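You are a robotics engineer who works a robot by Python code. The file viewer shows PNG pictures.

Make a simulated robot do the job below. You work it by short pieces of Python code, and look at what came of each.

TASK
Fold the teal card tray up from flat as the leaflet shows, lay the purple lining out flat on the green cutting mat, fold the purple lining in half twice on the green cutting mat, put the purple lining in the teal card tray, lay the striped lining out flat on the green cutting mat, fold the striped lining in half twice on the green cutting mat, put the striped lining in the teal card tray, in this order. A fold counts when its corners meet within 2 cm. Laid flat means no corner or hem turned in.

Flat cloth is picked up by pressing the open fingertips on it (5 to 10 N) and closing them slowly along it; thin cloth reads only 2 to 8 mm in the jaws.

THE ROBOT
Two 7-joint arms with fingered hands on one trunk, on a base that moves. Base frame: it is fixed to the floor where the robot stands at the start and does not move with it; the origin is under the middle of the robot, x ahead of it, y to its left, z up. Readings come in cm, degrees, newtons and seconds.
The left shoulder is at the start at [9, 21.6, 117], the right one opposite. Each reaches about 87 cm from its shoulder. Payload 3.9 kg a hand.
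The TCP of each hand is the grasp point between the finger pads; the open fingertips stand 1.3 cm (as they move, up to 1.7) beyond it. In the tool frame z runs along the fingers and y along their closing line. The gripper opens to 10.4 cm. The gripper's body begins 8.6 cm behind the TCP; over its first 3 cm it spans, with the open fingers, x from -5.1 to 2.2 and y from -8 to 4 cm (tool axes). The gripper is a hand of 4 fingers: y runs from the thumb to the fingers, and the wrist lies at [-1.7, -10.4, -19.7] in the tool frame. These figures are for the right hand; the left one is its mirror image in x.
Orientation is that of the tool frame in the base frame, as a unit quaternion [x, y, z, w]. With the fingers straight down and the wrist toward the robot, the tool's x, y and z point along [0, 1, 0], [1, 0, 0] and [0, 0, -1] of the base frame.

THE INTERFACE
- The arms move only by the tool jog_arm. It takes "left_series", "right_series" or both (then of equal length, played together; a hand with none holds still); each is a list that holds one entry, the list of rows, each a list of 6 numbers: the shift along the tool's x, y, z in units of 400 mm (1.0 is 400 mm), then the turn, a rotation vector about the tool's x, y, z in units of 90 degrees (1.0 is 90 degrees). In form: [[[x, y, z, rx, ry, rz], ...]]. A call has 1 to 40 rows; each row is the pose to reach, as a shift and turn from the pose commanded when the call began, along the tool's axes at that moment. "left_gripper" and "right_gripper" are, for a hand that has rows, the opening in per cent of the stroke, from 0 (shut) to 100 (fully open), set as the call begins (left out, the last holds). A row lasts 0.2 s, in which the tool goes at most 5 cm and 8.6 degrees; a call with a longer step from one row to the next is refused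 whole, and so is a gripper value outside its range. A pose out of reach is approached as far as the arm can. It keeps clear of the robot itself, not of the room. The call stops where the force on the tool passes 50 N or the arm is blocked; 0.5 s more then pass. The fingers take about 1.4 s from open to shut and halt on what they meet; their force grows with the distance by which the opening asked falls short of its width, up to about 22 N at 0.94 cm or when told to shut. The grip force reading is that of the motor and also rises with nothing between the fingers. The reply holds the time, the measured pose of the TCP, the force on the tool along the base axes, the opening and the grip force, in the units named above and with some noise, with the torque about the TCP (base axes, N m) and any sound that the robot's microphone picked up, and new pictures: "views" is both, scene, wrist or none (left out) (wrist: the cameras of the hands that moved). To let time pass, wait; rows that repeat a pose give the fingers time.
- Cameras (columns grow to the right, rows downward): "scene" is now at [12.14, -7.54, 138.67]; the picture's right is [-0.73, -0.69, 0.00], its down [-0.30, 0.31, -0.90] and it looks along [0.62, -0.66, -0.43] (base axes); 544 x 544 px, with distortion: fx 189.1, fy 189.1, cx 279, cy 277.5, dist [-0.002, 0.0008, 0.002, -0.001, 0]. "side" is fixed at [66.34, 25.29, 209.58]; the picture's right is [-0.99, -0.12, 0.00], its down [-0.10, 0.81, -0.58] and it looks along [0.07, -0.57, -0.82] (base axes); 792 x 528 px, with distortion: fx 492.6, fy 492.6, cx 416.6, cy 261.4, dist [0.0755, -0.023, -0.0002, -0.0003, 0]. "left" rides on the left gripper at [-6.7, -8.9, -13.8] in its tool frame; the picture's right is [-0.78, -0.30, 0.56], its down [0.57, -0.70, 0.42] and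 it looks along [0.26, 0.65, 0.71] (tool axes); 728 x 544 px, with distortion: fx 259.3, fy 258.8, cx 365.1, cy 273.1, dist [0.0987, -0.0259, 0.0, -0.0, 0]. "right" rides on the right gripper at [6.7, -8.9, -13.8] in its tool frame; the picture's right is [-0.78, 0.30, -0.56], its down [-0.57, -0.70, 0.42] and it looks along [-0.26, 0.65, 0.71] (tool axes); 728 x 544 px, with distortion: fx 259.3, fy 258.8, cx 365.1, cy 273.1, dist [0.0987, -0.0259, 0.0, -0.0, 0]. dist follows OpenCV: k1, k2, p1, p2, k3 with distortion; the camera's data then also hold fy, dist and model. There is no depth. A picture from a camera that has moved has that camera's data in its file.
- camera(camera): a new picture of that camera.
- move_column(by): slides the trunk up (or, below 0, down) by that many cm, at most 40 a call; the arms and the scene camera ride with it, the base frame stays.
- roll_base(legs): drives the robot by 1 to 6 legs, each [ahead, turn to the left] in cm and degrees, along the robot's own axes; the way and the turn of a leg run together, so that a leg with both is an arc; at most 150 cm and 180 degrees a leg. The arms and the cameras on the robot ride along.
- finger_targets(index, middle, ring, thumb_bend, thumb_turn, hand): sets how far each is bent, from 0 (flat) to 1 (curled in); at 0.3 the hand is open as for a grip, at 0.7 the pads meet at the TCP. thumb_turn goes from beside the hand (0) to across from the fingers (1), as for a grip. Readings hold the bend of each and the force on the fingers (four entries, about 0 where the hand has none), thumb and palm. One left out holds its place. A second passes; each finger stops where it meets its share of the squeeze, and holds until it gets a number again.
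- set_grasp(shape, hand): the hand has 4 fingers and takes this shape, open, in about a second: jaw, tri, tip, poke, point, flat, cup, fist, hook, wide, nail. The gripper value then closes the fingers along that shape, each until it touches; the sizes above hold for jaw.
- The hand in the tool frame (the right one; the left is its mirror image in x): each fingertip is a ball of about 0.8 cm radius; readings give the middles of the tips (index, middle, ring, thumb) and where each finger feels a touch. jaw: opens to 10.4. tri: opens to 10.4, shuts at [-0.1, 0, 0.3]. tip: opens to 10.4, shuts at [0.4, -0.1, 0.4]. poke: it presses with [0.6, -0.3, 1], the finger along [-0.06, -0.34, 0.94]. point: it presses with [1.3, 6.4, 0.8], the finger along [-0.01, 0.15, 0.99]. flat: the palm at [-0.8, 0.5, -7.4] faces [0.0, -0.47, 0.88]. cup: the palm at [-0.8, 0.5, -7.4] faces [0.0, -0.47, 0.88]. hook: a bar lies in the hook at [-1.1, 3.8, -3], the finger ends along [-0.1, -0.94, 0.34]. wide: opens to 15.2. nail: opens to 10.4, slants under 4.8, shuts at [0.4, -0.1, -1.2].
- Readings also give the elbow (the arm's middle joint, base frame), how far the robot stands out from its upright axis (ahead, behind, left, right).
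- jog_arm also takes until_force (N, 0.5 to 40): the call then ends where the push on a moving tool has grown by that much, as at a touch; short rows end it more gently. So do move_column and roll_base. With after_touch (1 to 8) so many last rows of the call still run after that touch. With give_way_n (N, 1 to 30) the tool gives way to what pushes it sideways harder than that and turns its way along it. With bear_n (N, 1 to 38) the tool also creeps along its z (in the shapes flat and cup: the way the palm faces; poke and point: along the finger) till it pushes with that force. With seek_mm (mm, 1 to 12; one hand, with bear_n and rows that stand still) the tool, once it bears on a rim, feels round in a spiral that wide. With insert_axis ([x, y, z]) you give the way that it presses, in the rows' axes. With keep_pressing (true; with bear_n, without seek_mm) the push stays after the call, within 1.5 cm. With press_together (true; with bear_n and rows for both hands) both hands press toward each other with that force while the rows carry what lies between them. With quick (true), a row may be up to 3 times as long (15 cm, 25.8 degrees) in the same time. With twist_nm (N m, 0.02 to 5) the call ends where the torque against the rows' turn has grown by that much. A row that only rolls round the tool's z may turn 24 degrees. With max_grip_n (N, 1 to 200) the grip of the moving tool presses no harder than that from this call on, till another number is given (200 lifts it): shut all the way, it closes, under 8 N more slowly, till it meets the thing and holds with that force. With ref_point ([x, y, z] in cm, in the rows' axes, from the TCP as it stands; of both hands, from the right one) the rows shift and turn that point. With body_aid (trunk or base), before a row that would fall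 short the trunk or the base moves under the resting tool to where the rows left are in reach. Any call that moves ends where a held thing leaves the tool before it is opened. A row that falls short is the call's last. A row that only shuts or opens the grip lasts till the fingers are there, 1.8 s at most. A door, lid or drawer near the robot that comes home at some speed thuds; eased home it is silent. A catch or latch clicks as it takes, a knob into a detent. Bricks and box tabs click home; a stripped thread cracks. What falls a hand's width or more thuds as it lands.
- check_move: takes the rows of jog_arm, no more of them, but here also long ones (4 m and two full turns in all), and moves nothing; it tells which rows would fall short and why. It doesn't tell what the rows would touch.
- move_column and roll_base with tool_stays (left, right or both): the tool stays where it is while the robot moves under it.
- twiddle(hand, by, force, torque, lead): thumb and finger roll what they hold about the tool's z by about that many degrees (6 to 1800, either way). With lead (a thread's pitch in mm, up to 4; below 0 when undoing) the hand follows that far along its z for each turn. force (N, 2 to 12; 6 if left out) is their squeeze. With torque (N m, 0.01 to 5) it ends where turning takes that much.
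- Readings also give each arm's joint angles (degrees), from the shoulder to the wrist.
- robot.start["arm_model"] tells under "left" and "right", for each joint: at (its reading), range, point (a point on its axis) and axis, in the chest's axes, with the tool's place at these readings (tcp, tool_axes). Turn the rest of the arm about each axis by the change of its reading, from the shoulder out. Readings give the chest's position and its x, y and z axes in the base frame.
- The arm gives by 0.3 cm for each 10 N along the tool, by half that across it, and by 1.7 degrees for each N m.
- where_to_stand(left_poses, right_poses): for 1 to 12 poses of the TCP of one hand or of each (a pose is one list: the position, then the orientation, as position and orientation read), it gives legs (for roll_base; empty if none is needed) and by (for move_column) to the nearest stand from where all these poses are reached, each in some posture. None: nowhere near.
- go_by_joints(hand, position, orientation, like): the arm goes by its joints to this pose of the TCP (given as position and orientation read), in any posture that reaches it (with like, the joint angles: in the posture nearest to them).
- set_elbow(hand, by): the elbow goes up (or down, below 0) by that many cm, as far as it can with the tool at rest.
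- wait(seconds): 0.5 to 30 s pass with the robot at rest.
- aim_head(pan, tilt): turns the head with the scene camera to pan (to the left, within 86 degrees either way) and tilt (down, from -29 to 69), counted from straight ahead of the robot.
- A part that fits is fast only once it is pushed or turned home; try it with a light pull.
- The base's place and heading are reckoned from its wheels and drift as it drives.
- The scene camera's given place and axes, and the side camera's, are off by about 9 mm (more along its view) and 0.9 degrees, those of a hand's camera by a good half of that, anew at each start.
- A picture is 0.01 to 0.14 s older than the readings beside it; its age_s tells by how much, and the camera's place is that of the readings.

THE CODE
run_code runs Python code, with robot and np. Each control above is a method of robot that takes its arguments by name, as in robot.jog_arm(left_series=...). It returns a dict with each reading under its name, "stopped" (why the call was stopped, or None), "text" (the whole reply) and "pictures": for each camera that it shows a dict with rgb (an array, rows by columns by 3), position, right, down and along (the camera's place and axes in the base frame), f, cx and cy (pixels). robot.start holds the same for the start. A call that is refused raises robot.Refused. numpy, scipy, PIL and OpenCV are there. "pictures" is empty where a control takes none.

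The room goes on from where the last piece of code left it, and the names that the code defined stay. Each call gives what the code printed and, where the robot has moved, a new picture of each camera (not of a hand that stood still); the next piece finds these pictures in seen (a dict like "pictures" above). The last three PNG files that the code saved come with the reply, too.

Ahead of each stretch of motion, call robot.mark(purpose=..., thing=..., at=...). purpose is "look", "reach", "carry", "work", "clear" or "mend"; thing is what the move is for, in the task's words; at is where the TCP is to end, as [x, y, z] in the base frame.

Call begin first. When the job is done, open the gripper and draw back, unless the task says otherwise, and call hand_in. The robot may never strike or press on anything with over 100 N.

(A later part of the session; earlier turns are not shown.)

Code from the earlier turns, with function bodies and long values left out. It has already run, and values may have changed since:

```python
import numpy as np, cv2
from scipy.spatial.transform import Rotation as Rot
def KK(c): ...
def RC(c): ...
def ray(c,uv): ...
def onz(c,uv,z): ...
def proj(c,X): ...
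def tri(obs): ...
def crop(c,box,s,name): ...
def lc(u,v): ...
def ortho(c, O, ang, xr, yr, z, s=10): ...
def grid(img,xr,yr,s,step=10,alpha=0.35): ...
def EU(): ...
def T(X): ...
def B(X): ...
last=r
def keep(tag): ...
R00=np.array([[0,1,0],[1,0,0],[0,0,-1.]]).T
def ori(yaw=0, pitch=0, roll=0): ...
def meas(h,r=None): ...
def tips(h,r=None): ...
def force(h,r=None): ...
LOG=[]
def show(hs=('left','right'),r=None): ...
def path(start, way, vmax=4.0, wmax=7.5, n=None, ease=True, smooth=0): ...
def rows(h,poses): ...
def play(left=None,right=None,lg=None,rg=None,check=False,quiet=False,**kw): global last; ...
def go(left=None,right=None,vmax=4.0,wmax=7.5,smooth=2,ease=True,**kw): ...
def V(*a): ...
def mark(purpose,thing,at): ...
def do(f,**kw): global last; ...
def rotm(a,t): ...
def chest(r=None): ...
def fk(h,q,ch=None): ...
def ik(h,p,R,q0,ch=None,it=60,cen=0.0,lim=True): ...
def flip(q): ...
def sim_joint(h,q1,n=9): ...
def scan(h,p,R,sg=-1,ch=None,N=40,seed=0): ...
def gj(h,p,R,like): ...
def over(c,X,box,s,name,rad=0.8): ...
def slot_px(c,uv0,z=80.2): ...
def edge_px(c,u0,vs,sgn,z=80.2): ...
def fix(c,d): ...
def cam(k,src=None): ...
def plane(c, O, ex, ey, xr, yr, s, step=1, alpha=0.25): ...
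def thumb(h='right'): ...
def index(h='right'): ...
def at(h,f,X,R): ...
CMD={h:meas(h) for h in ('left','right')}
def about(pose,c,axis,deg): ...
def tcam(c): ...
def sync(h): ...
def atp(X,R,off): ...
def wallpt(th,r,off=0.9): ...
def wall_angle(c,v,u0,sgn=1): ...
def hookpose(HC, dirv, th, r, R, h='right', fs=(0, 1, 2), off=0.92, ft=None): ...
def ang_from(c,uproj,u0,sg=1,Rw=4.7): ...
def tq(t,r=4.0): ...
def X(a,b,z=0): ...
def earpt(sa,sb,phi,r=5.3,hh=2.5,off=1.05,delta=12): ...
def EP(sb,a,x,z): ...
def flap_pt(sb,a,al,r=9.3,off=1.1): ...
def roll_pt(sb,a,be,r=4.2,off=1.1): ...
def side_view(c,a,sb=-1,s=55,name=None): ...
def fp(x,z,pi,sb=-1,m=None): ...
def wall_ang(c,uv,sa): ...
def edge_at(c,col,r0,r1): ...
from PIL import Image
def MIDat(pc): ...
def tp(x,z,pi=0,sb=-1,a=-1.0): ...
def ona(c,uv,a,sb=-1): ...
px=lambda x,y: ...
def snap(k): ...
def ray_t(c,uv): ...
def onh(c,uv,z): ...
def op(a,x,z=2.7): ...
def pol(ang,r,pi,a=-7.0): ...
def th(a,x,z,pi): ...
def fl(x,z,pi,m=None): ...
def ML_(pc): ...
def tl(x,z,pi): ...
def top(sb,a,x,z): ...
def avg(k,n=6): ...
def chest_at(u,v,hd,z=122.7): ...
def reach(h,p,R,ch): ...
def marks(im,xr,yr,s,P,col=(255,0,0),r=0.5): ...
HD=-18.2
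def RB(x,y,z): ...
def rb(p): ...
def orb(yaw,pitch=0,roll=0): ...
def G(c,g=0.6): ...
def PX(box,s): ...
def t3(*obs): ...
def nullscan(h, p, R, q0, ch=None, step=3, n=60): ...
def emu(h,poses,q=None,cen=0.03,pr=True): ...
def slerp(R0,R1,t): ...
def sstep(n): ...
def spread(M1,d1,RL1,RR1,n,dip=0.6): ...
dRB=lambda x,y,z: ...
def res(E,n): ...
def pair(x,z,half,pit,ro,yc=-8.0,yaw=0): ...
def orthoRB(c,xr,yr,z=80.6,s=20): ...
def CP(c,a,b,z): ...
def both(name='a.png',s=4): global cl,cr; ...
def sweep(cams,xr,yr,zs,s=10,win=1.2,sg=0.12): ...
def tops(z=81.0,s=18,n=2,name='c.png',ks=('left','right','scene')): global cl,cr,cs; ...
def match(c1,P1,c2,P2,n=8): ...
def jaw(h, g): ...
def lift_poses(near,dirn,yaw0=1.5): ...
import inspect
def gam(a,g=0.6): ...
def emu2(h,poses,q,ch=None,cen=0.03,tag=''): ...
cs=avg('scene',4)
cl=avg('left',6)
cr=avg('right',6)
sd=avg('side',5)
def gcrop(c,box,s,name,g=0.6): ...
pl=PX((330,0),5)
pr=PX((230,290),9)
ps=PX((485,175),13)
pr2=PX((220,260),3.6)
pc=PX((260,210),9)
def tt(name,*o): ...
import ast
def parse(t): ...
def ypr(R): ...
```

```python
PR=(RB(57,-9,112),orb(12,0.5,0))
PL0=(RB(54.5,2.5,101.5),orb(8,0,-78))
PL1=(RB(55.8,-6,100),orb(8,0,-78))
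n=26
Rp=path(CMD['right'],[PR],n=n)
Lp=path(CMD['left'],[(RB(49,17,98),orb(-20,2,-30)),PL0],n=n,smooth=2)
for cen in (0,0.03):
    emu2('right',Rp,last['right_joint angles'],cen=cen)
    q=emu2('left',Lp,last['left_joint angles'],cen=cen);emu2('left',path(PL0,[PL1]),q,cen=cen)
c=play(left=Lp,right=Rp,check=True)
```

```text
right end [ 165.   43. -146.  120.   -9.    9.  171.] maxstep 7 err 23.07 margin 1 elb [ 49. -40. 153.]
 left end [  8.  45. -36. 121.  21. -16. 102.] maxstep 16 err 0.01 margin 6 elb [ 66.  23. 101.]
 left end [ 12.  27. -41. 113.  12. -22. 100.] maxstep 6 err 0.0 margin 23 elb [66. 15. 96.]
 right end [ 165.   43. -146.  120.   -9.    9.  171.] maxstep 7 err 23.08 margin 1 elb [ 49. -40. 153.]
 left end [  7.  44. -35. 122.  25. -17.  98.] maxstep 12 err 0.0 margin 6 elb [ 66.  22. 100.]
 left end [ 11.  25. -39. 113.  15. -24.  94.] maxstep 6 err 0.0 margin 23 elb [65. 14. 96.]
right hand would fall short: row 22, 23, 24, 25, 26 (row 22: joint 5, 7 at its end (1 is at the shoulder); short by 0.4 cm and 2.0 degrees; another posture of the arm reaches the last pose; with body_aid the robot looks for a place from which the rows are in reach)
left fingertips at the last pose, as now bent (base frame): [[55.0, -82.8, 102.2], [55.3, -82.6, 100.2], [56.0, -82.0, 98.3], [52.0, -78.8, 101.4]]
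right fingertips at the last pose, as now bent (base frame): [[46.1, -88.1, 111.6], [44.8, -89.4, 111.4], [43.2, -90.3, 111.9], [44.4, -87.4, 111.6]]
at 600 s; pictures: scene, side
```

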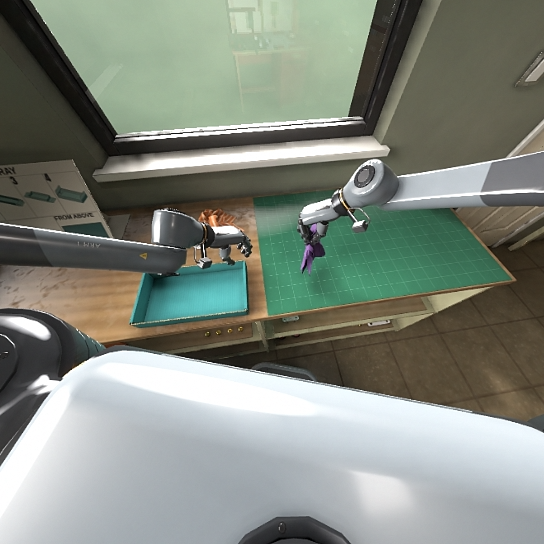

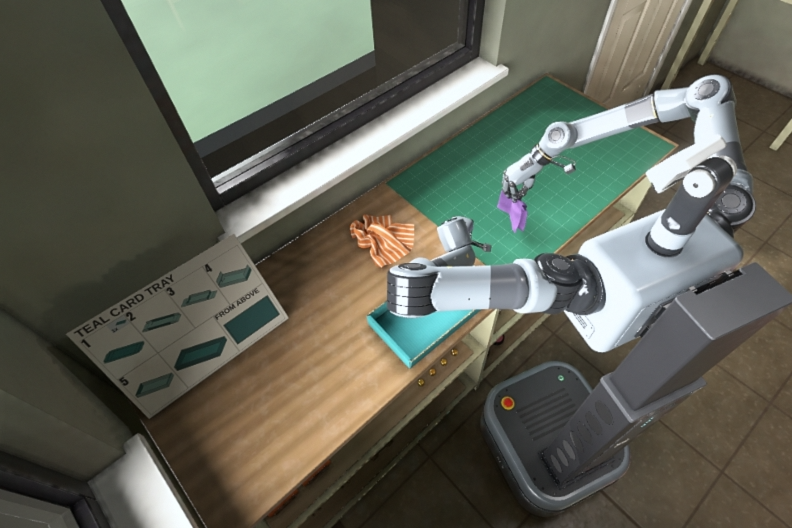

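```python
def relpt(X,P0,P1):  # point rigid with the hand
    return P1[0]+P1[1]@P0[1].T@(X-P0[0])
L2=RB(47.5,-0.75,83.5);P0=meas('right')
for pos,yw,ro in (((62,-9,108),45,0),((62,-9,108),40,12),((64,-9,110),30,18),((62,-10,110),35,15)):
    PR=(RB(*pos),orb(yw,0.5,ro));X=rb(relpt(L2,P0,PR));print(pos,yw,ro,'L2',X.round(1))
    Rp=path(CMD['right'],[PR],n=20);emu2('right',Rp,last['right_joint angles'],cen=0.03)
    RL=orb(yw-8,0,-80);PL1=(RB(*X)+V(0,0,1.2)+RL[:,2]*1.5,RL);PL0=(PL1[0]-RL[:,2]*7,RL)
    Lp=path(CMD['left'],[(RB(50,16,97),orb(-15,2,-25)),PL0],n=24,smooth=2)
    q=emu2('left',Lp,last['left_joint angles'],cen=0.03);emu2('left',path(PL0,[PL1]),q,cen=0.03)
```

```text
(62, -9, 108) 45 0 L2 [59.1 -6.6 95. ]
 right end [ 113.   63. -121.   88.  -42.   32.  156.] maxstep 2 err 0.0 margin 16 elb [ 57. -57. 137.]
 left end [-10.  -0. -34. 106. -48. -22. 127.] maxstep 13 err 0.0 margin 6 elb [51.  6. 93.]
 left end [ -3. -13. -29.  90. -59. -17. 131.] maxstep 8 err 0.0 margin 10 elb [53. -1. 94.]
(62, -9, 108) 40 12 L2 [57.7 -4.3 96. ]
 right end [ 108.   64. -118.   85.  -32.   36.  154.] maxstep 2 err 0.0 margin 18 elb [ 57. -58. 135.]
 left end [ -9.  10. -34. 113. -32. -23. 120.] maxstep 12 err 0.0 margin 6 elb [53. 11. 93.]
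 left end [ -3.  -3. -33. 100. -38. -20. 118.] maxstep 7 err 0.0 margin 20 elb [54.  3. 93.]
(64, -9, 110) 30 18 L2 [59.9 -2.6 98.7]
 right end [ 112.   62. -123.   83.  -24.   34.  160.] maxstep 3 err 0.0 margin 12 elb [ 57. -57. 137.]
 left end [  4.  27. -33. 115.  -5. -22. 114.] maxstep 9 err 0.0 margin 6 elb [62. 16. 96.]
 left end [  9.  14. -35. 104. -10. -23. 110.] maxstep 7 err 0.0 margin 34 elb [62.  9. 94.]
(62, -10, 110) 35 15 L2 [57.7 -4.5 98.4]
 right end [ 111.   66. -120.   86.  -30.   36.  158.] maxstep 2 err 0.0 margin 14 elb [ 55. -58. 136.]
 left end [ -3.  19. -35. 117. -21. -25. 118.] maxstep 11 err 0.0 margin 6 elb [57. 14. 94.]
 left end [  3.   6. -36. 104. -26. -25. 116.] maxstep 7 err 0.0 margin 29 elb [58.  7. 93.]
at 600 s; pictures: none, as the robot has not moved
```

```python
PR=(RB(64,-9,111),orb(30,0.5,18));X=relpt(L2,P0,PR)
RL=orb(12,0,-80);PL1=(X+V(0,0,0.6)+RL[:,2]*1.5,RL);PL0=(PL1[0]-RL[:,2]*8,RL);print(rb(PL0[0]))
n=22
Rp=path(CMD['right'],[PR],n=n)
Lp=path(CMD['left'],[(RB(51,15,97.5),orb(-17,2,-30)),PL0],n=n,smooth=2)
emu2('left',Lp,last['left_joint angles'],cen=0.03)
c=play(left=Lp,right=Rp,check=True)
if c['text'].startswith('every'):
    mark('mend','purple lining',PL1[0])
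    play(left=Lp,right=Rp,lg=30)
    cl=avg('left',4);cr=avg('right',4);cs=avg('scene',4)
    Image.fromarray(np.hstack([gam(cl['rgb'],0.8),gam(cr['rgb'],0.8)])).save('a.png')
```

```text
[ 58.61   3.67 101.48]
 left end [ 11.  41. -35. 115.  21. -15. 103.] maxstep 9 err 0.0 margin 6 elb [ 67.  21. 100.]
every row is in reach
left fingertips at the last pose, as now bent (base frame): [[58.3, -85.6, 102.1], [58.6, -85.4, 100.2], [59.1, -84.8, 98.2], [55.1, -81.8, 101.3]]
right fingertips at the last pose, as now bent (base frame): [[49.7, -93.7, 110.9], [49.0, -95.2, 110.1], [47.7, -96.7, 110.0], [47.9, -93.6, 110.6]]
t 605.4 stopped None ["left joints allow a turn about the tool's z of: [360.0, -170.0]", "right joints allow a turn about the tool's z of: [10.0, -80.0]", 'stops so far: 2, the hardest at 71 N']
  left p [ 97.42 -27.26 101.34] ypr [ 11.7  -0.7 -79.6] F [-0.4  0.2 -0.7] open 3.15 grip 0.1 ff [0.1, 0.1, 0.1, 0.1, 0.0, 0.0] elb [ 68.  21. 101.] q [ 13  43 -37 113  16 -14 110]
  right p [ 98.19 -40.65 111.12] ypr [30.1  0.6 17.9] F [0.5 0.5 0.3] open 0.0 grip 11.3 ff [0.0, 0.0, 0.0, 0.0, 0.0, 0.0] elb [ 57. -56. 138.] q [ 118   62 -130   85  -16   32  155]
at 609 s; pictures: scene, right, left, side, a.png
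```

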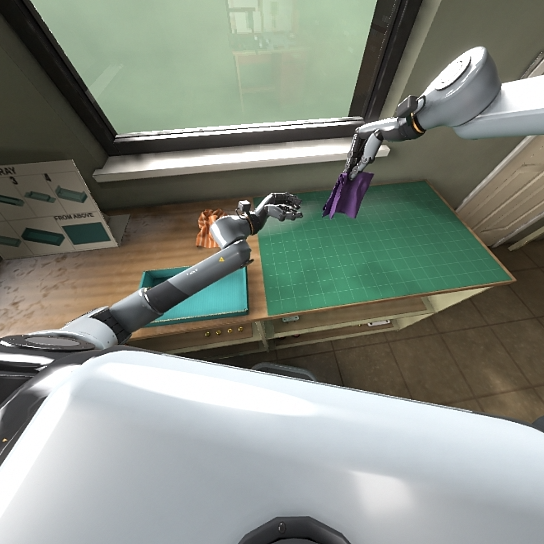

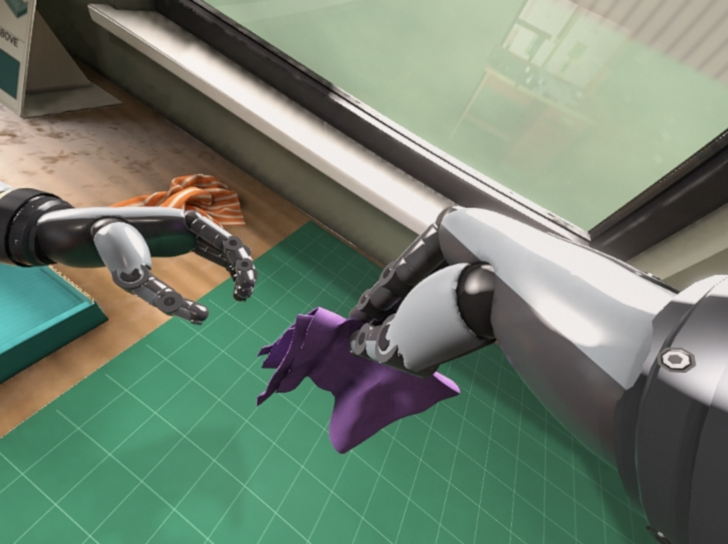

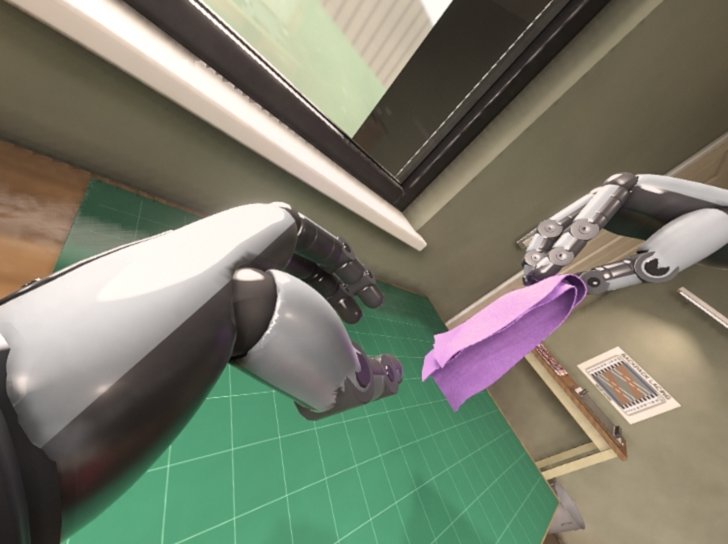

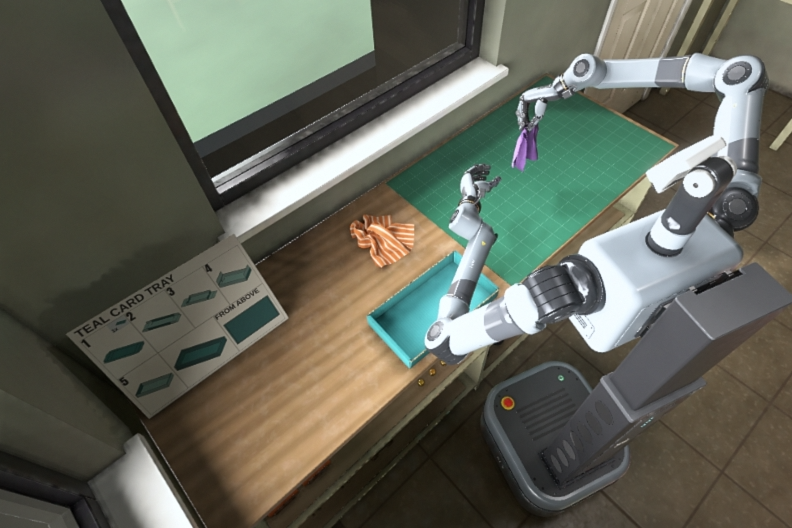

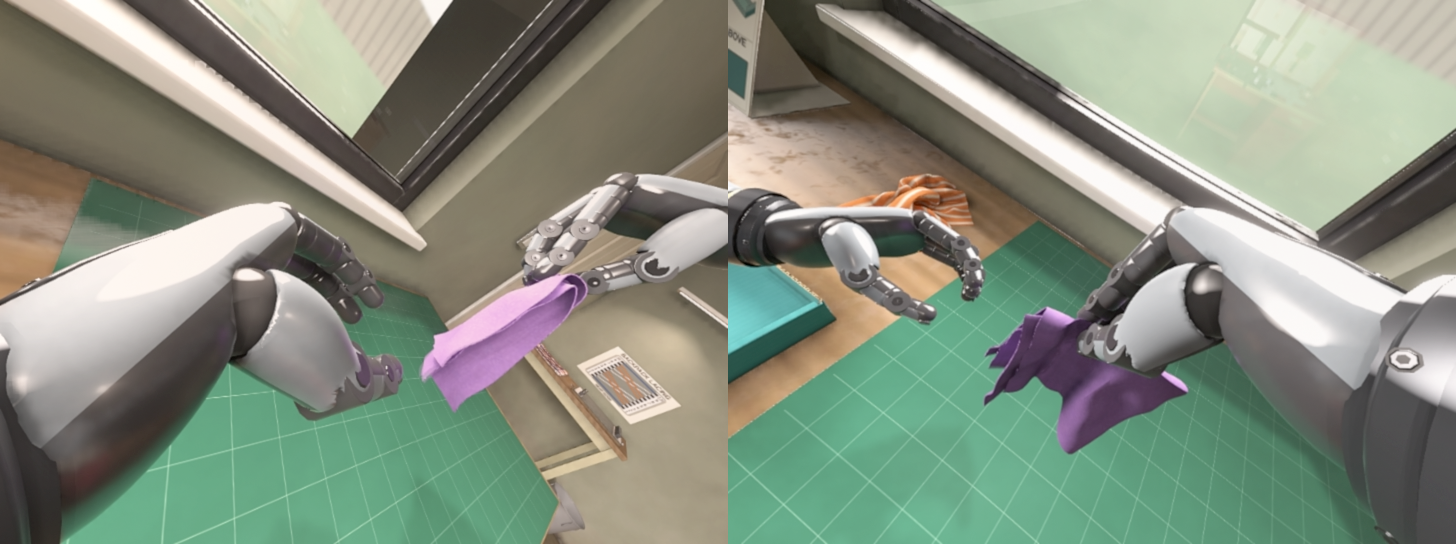

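```python
cl=avg('left',8);cr=avg('right',8);cs=avg('scene',6)
gcrop(cl,(405,260,605,425),5.5,'a.png',1.8);gcrop(cr,(240,300,360,420),8,'b.png',0.5);gcrop(cs,(280,160,385,230),10,'c.png',0.6)
```

```text
at 609 s; pictures: a.png, b.png, c.png
```

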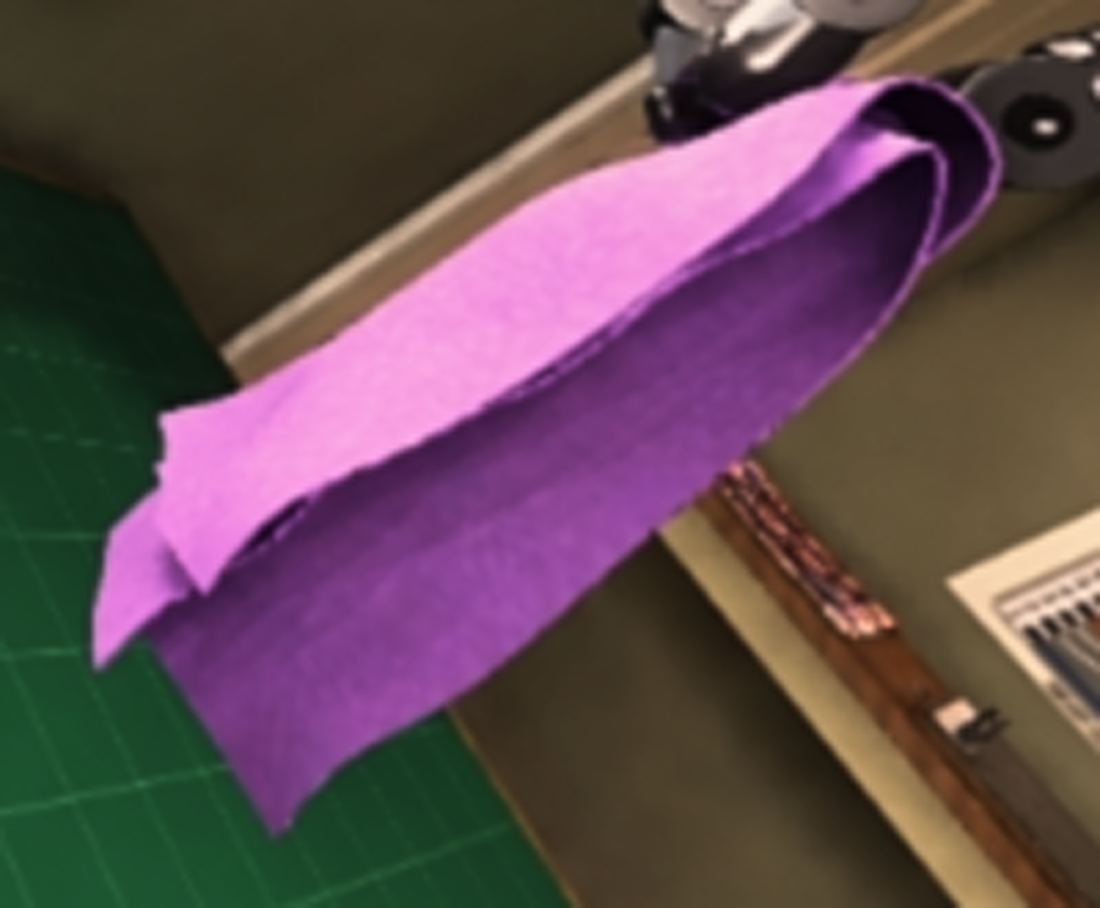

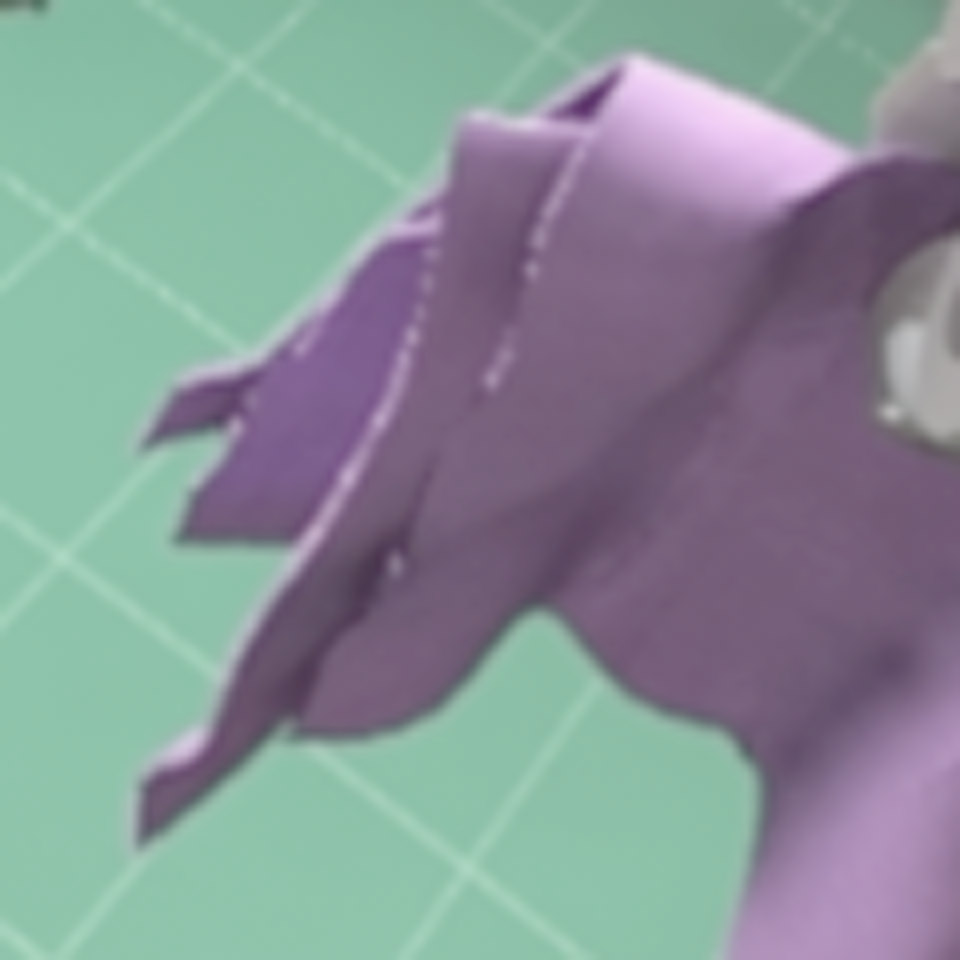

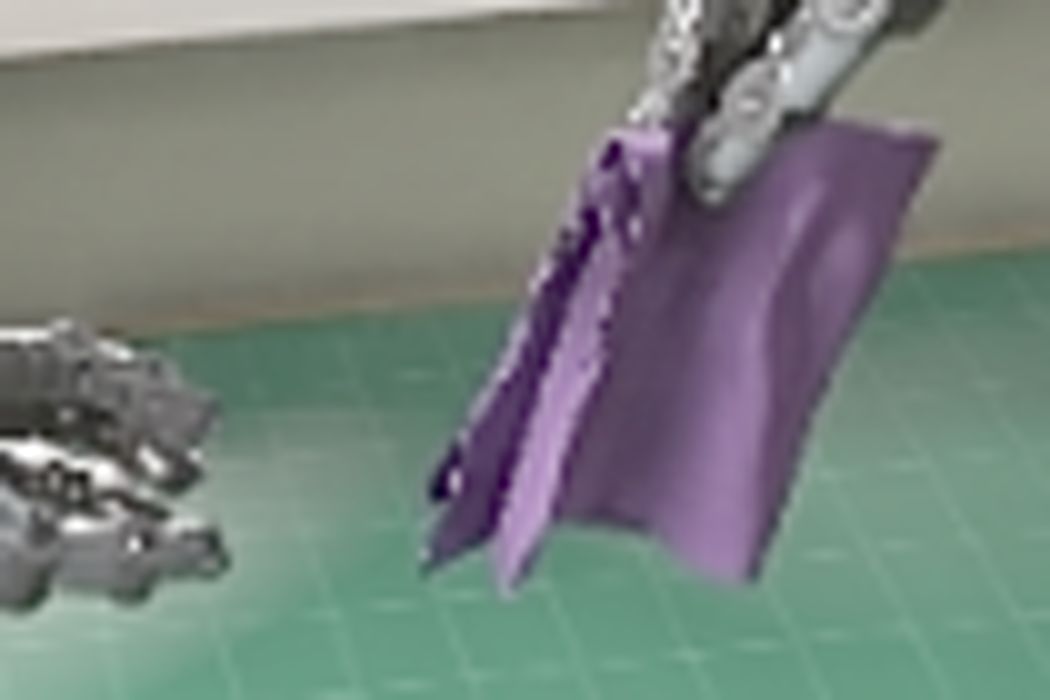

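```python
pl=PX((405,260),5.5);pr=PX((240,300),8);pc=PX((280,160),10)
def tl(name,h,*o):
    q,e=t3(*o);p,R=meas(h);print(name,'RB',rb(q).round(2),'tool',(R.T@(q-p)).round(2),np.round(e,2));return q
A1=tl('L1','left',(cl,pl(207,597)),(cr,pr(140,450)))
A2=tl('L2','left',(cl,pl(97,672)),(cr,pr(175,543)))
A3=tl('L3','left',(cl,pl(278,838)),(cr,pr(140,850)))
tl('L1s','left',(cl,pl(207,597)),(cs,pc(432,503)))
tl('L2s','left',(cl,pl(97,672)),(cs,pc(422,577)))
tl('L3s','left',(cl,pl(278,838)),(cs,pc(508,598)))
tl('L4s','left',(cr,pr(290,740)),(cs,pc(555,528)))
tl('inner top','left',(cl,pl(930,147)),(cr,pr(462,118)))
print(last['left_fingertips'])
```

```text
L1 RB [ 58.8   -3.74 101.45] tool [-1.36 -1.5   6.94] [0.07 0.07]
L2 RB [58.98 -4.2  99.17] tool [ 0.79 -1.39  7.83] [0.07 0.07]
L3 RB [57.18 -6.93 99.48] tool [ 0.09 -3.7  10.05] [0.06 0.06]
L1s RB [ 59.13  -4.18 101.43] tool [-1.44 -1.26  7.43] [0.26 0.26]
L2s RB [59.02 -4.39 99.06] tool [ 0.86 -1.38  8.04] [0.01 0.01]
L3s RB [57.25 -6.81 99.8 ] tool [-0.2  -3.61  9.88] [0.31 0.31]
L4s RB [ 58.47  -7.55 102.02] tool [-2.58 -2.6  10.44] [0.2 0.2]
inner top RB [ 60.22  -5.98 111.33] tool [-11.54  -0.67   7.6 ] [0.01 0.01]
[[-0.85, 2.28, 0.39], [1.14, 2.3, 0.5], [3.15, 2.37, -0.03], [0.02, -2.45, 0.28]]
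at 609 s; pictures: none, as the robot has not moved
```

```python
p,R=meas('left')
W=[(p+R@V(0.2,-1.3,4.5),R),(p+R@V(0.2,-1.2,9.0),R)]
mark('mend','purple lining',W[-1][0])
go(left=W,vmax=1.6,smooth=1,lg=15)
cl=avg('left',6);cr=avg('right',6);cs=avg('scene',6)
gcrop(cl,(310,270,470,410),6,'a.png',1.2);gcrop(cr,(215,300,335,420),8,'b.png',0.5);gcrop(cs,(290,170,370,230),12,'c.png',0.6)
```

```text
t 611.5 stopped None ["left joints allow a turn about the tool's z of: [360.0, -130.0]", 'stops so far: 2, the hardest at 71 N']
  left p [ 95.22 -36.03  99.39] ypr [ 11.7  -1.2 -79. ] F [ 0.2 -1.   0.9] open 1.49 grip 0.2 ff [0.0, 0.0, 0.0, 0.0, 0.0, 0.0] elb [68. 13. 97.] q [ 16  25 -41 105   6 -19 108]
at 612 s; pictures: scene, left, side, a.png, b.png, c.png
```

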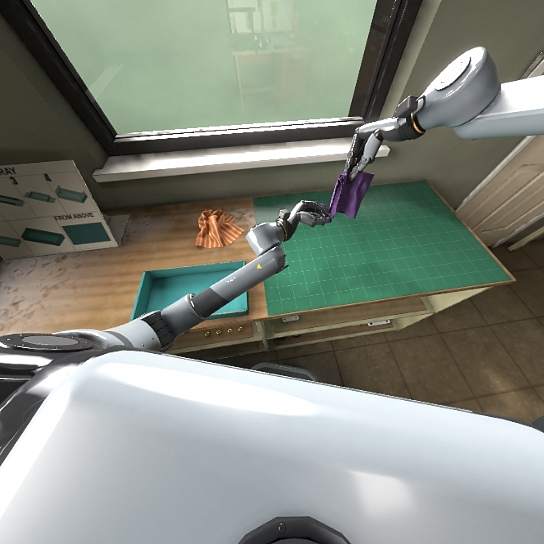

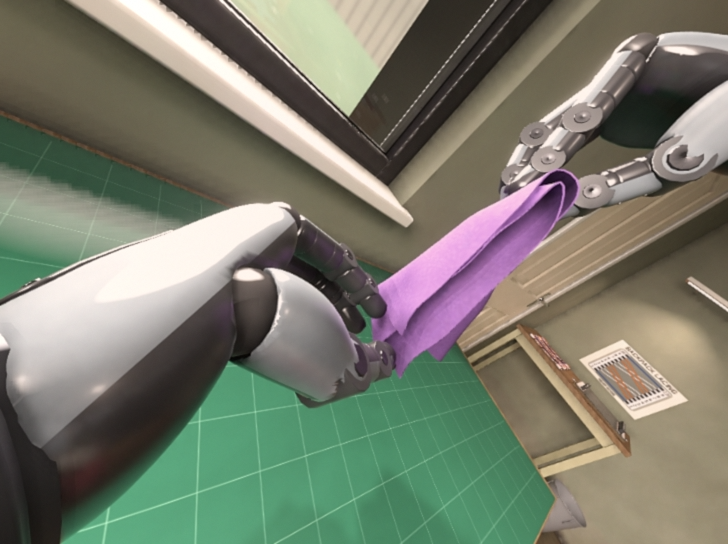

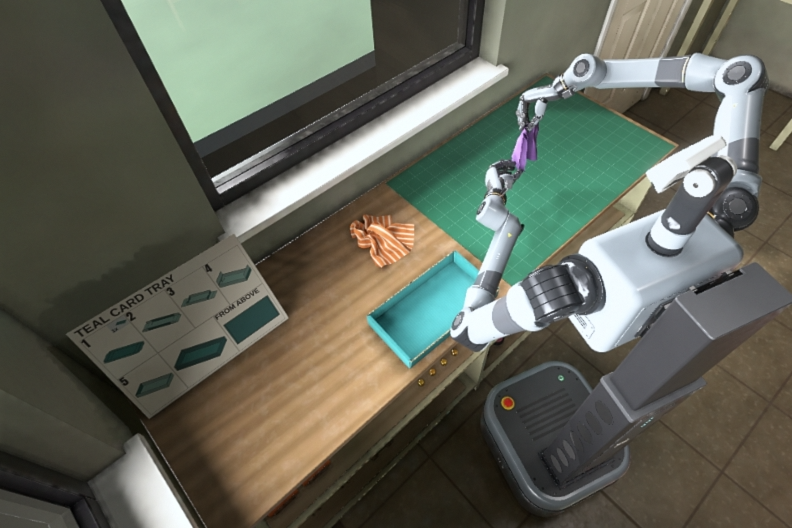

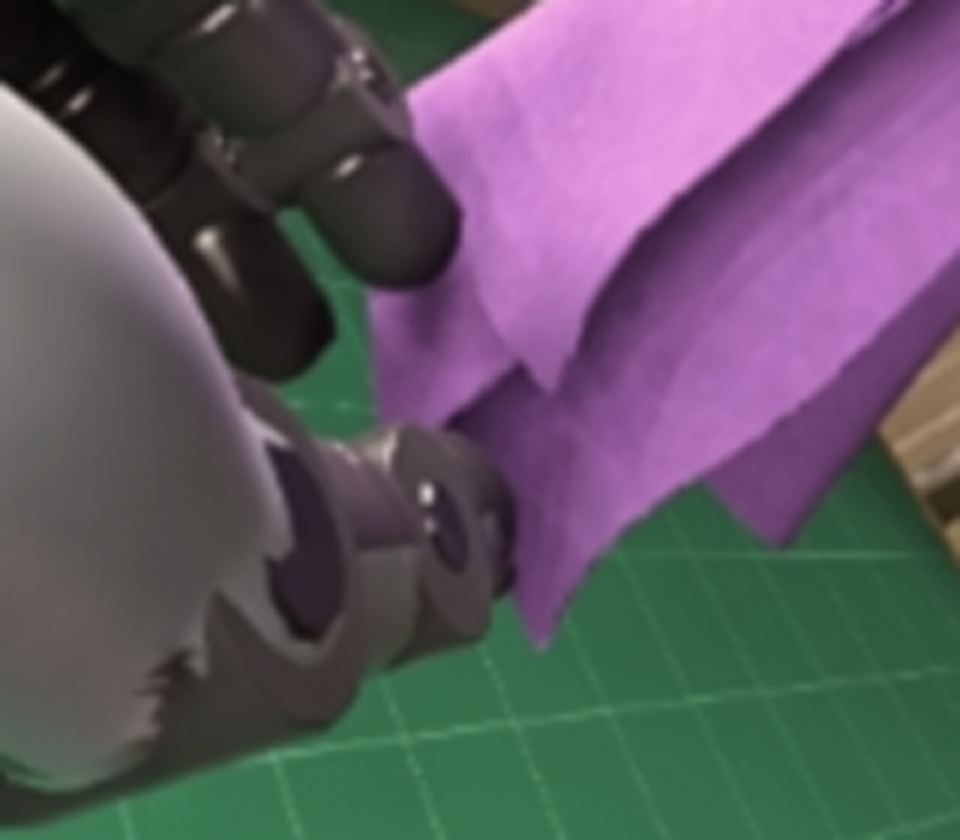

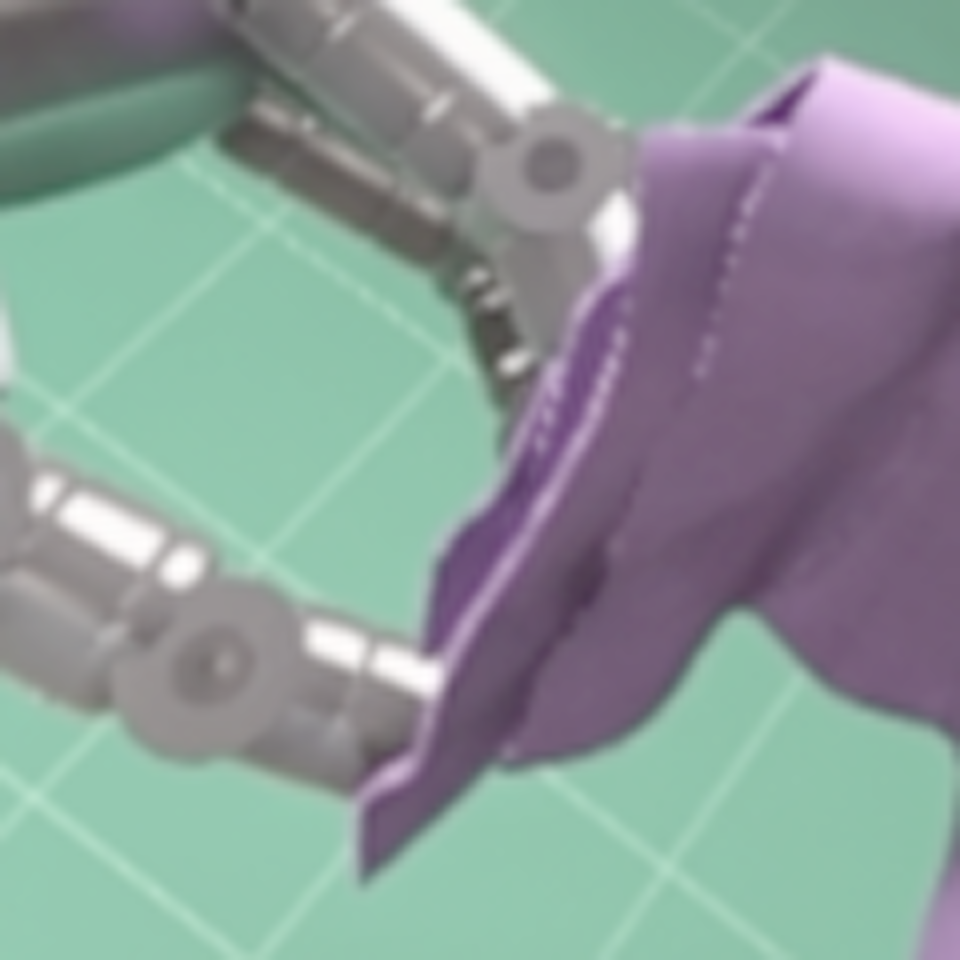

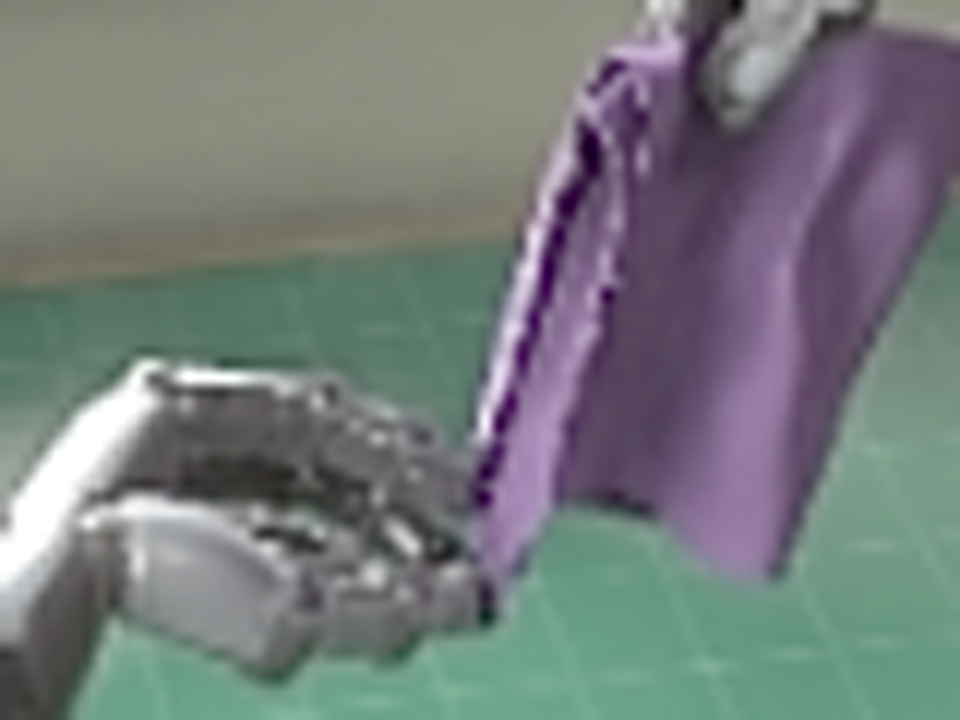

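```python
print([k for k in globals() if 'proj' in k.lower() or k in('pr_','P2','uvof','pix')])
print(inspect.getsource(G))
def drawpts(c,box,s,pts,name,g=1.0):
    a=gcrop(c,box,s,None,g).copy()
    for i,X in enumerate(pts):
        uv=proj(c,B(X));uv=np.ravel(uv);x=int((uv[0]+.5-box[0])*s);y=int((uv[1]+.5-box[1])*s)
        cv2.circle(a,(x,y),4,(255,255,0),-1);cv2.putText(a,str(i),(x+6,y-4),0,0.6,(255,255,0),1)
    if name: Image.fromarray(a).save(name)
    return a
p,R=meas('left')
pts=[p+R@V(0,0,0.35),A2,A1,A3]+list(tips('left'))
drawpts(cl,(310,270,470,410),6,pts,'a.png',1.0);drawpts(cr,(215,300,335,420),8,pts,'b.png',0.5)
```

```text
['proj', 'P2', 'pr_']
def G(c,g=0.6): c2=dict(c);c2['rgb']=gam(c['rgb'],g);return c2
at 612 s; pictures: a.png, b.png
```

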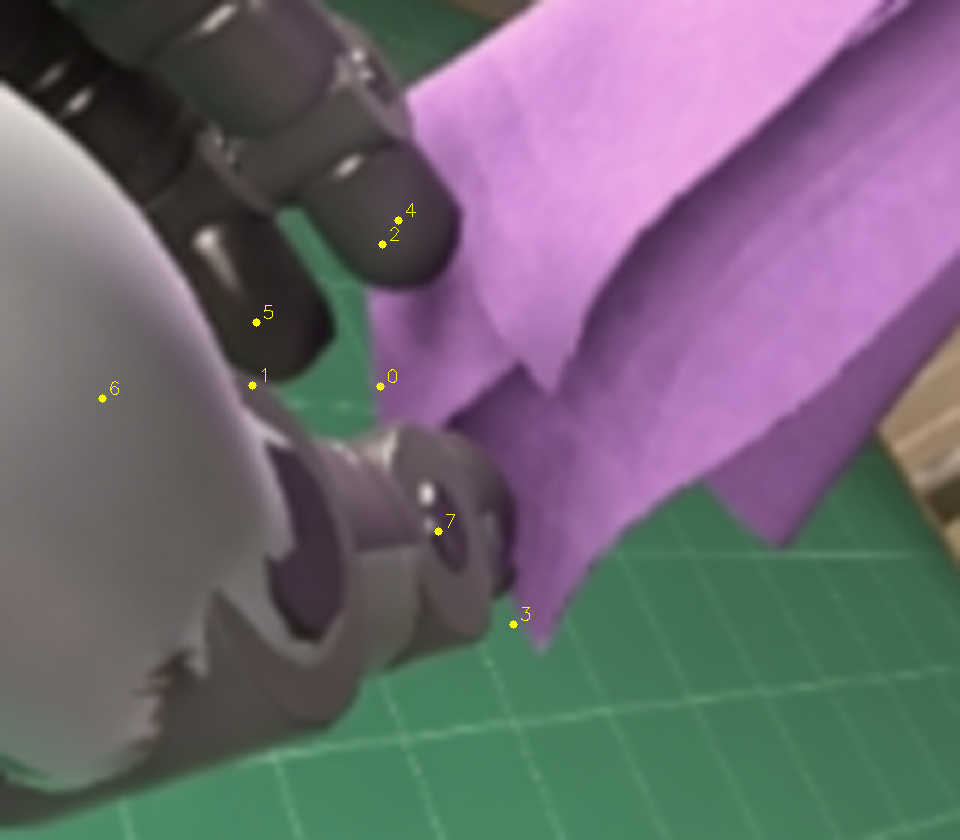

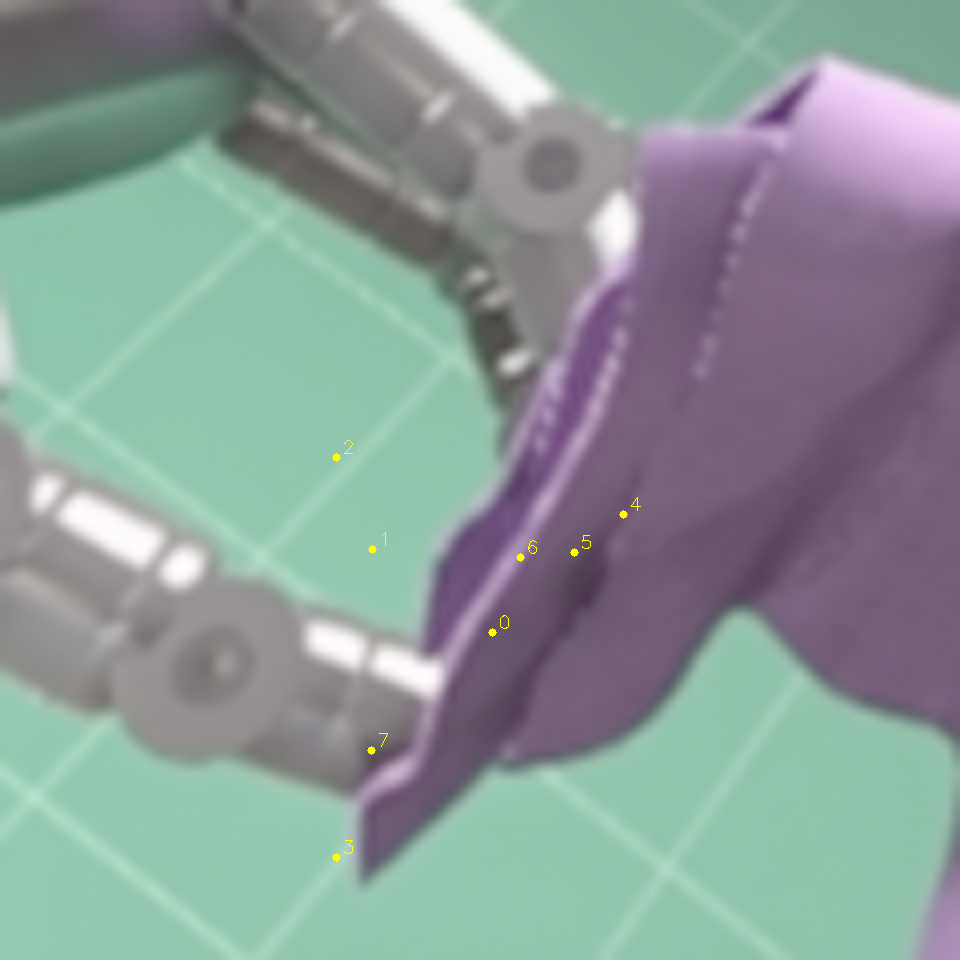

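```python
pl=PX((310,270),6);pr=PX((215,300),8)
for u in ((420,690),(425,655),(435,565)):
    tl('L2 %s'%(u,),'left',(cl,pl(387,472)),(cr,pr(*u)))
for u in ((435,565),(425,650),(480,515)):
    tl('L1 %s'%(u,),'left',(cl,pl(555,395)),(cr,pr(*u)))
tl('L3','left',(cl,pl(540,655)),(cr,pr(362,885)))
# points of the left rays, as seen in the right picture
def epi(c1,uv,c2,box,s,h,ds):
    o,d=ray(c1,uv);p,R=meas(h)
    for t in ds:
        X=o+d/np.linalg.norm(d)*t;u=np.ravel(proj(c2,X));print(t,(R.T@(T(X)-p)).round(1),((u+.5-np.array(box[:2]))*s).round())
epi(cl,pl(387,472),cr,(215,300),8,'left',(16,17,18,19,20));print()
epi(cl,pl(555,395),cr,(215,300),8,'left',(16,17,18,19,20))
```

```text
L2 (420, 690) RB [58.65 -5.91 99.17] tool [ 0.2  -0.88  0.25] [0.01 0.01]
L2 (425, 655) RB [58.7  -5.73 99.29] tool [ 0.11 -0.79  0.07] [0.18 0.18]
L2 (435, 565) RB [58.82 -5.25 99.65] tool [-0.16 -0.59 -0.45] [0.61 0.61]
L1 (435, 565) RB [ 58.6   -5.66 101.45] tool [-1.99 -0.93 -0.43] [0.51 0.51]
L1 (425, 650) RB [ 58.48  -6.09 101.18] tool [-1.81 -1.13  0.01] [0.13 0.13]
L1 (480, 515) RB [ 58.95  -5.64 101.47] tool [-2.03 -0.59 -0.39] [0.81 0.81]
L3 RB [57.17 -7.36 99.36] tool [-0.17 -2.63  1.32] [0.11 0.11]
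16 [ 0.2 -0.9  0.2] [412. 690.]
17 [ 0.5 -0.5  1. ] [485. 718.]
18 [ 0.9 -0.1  1.8] [554. 744.]
19 [1.3 0.3 2.6] [620. 770.]
20 [1.7 0.8 3.5] [683. 794.]

16 [-1.5 -0.9  0.8] [485. 703.]
17 [-1.3 -0.4  1.7] [565. 733.]
18 [-1.  -0.   2.5] [641. 762.]
19 [-0.7  0.4  3.4] [714. 790.]
20 [-0.4  0.8  4.3] [784. 817.]
at 612 s; pictures: none, as the robot has not moved
```

```python
p,R=CMD['left']
W=(p+R@V(0,1.25,0.3),R)
play(left=path(CMD['left'],[W],n=3)+[W]*2,lg=40)
cl=avg('left',6);cr=avg('right',6)
p,R=meas('left');pts=[p+R@V(0,0,0.35),A2,A1,A3]+list(tips('left'))
drawpts(cl,(310,270,470,410),6,pts,'a.png',1.0);drawpts(cr,(215,300,335,420),8,pts,'b.png',0.5)
```

```text
t 612.6 stopped None ["left joints allow a turn about the tool's z of: [360.0, -140.0]", 'stops so far: 2, the hardest at 71 N']
  left p [ 96.58 -36.49  99.25] ypr [ 11.6  -1.2 -79.1] F [-0.4  1.5  0.6] open 4.09 grip 0.0 ff [0.0, 0.0, 0.1, 0.1, 0.1, 0.1] elb [68. 12. 97.] q [ 18  25 -41 102   7 -18 108]
at 613 s; pictures: scene, left, side, a.png, b.png
```

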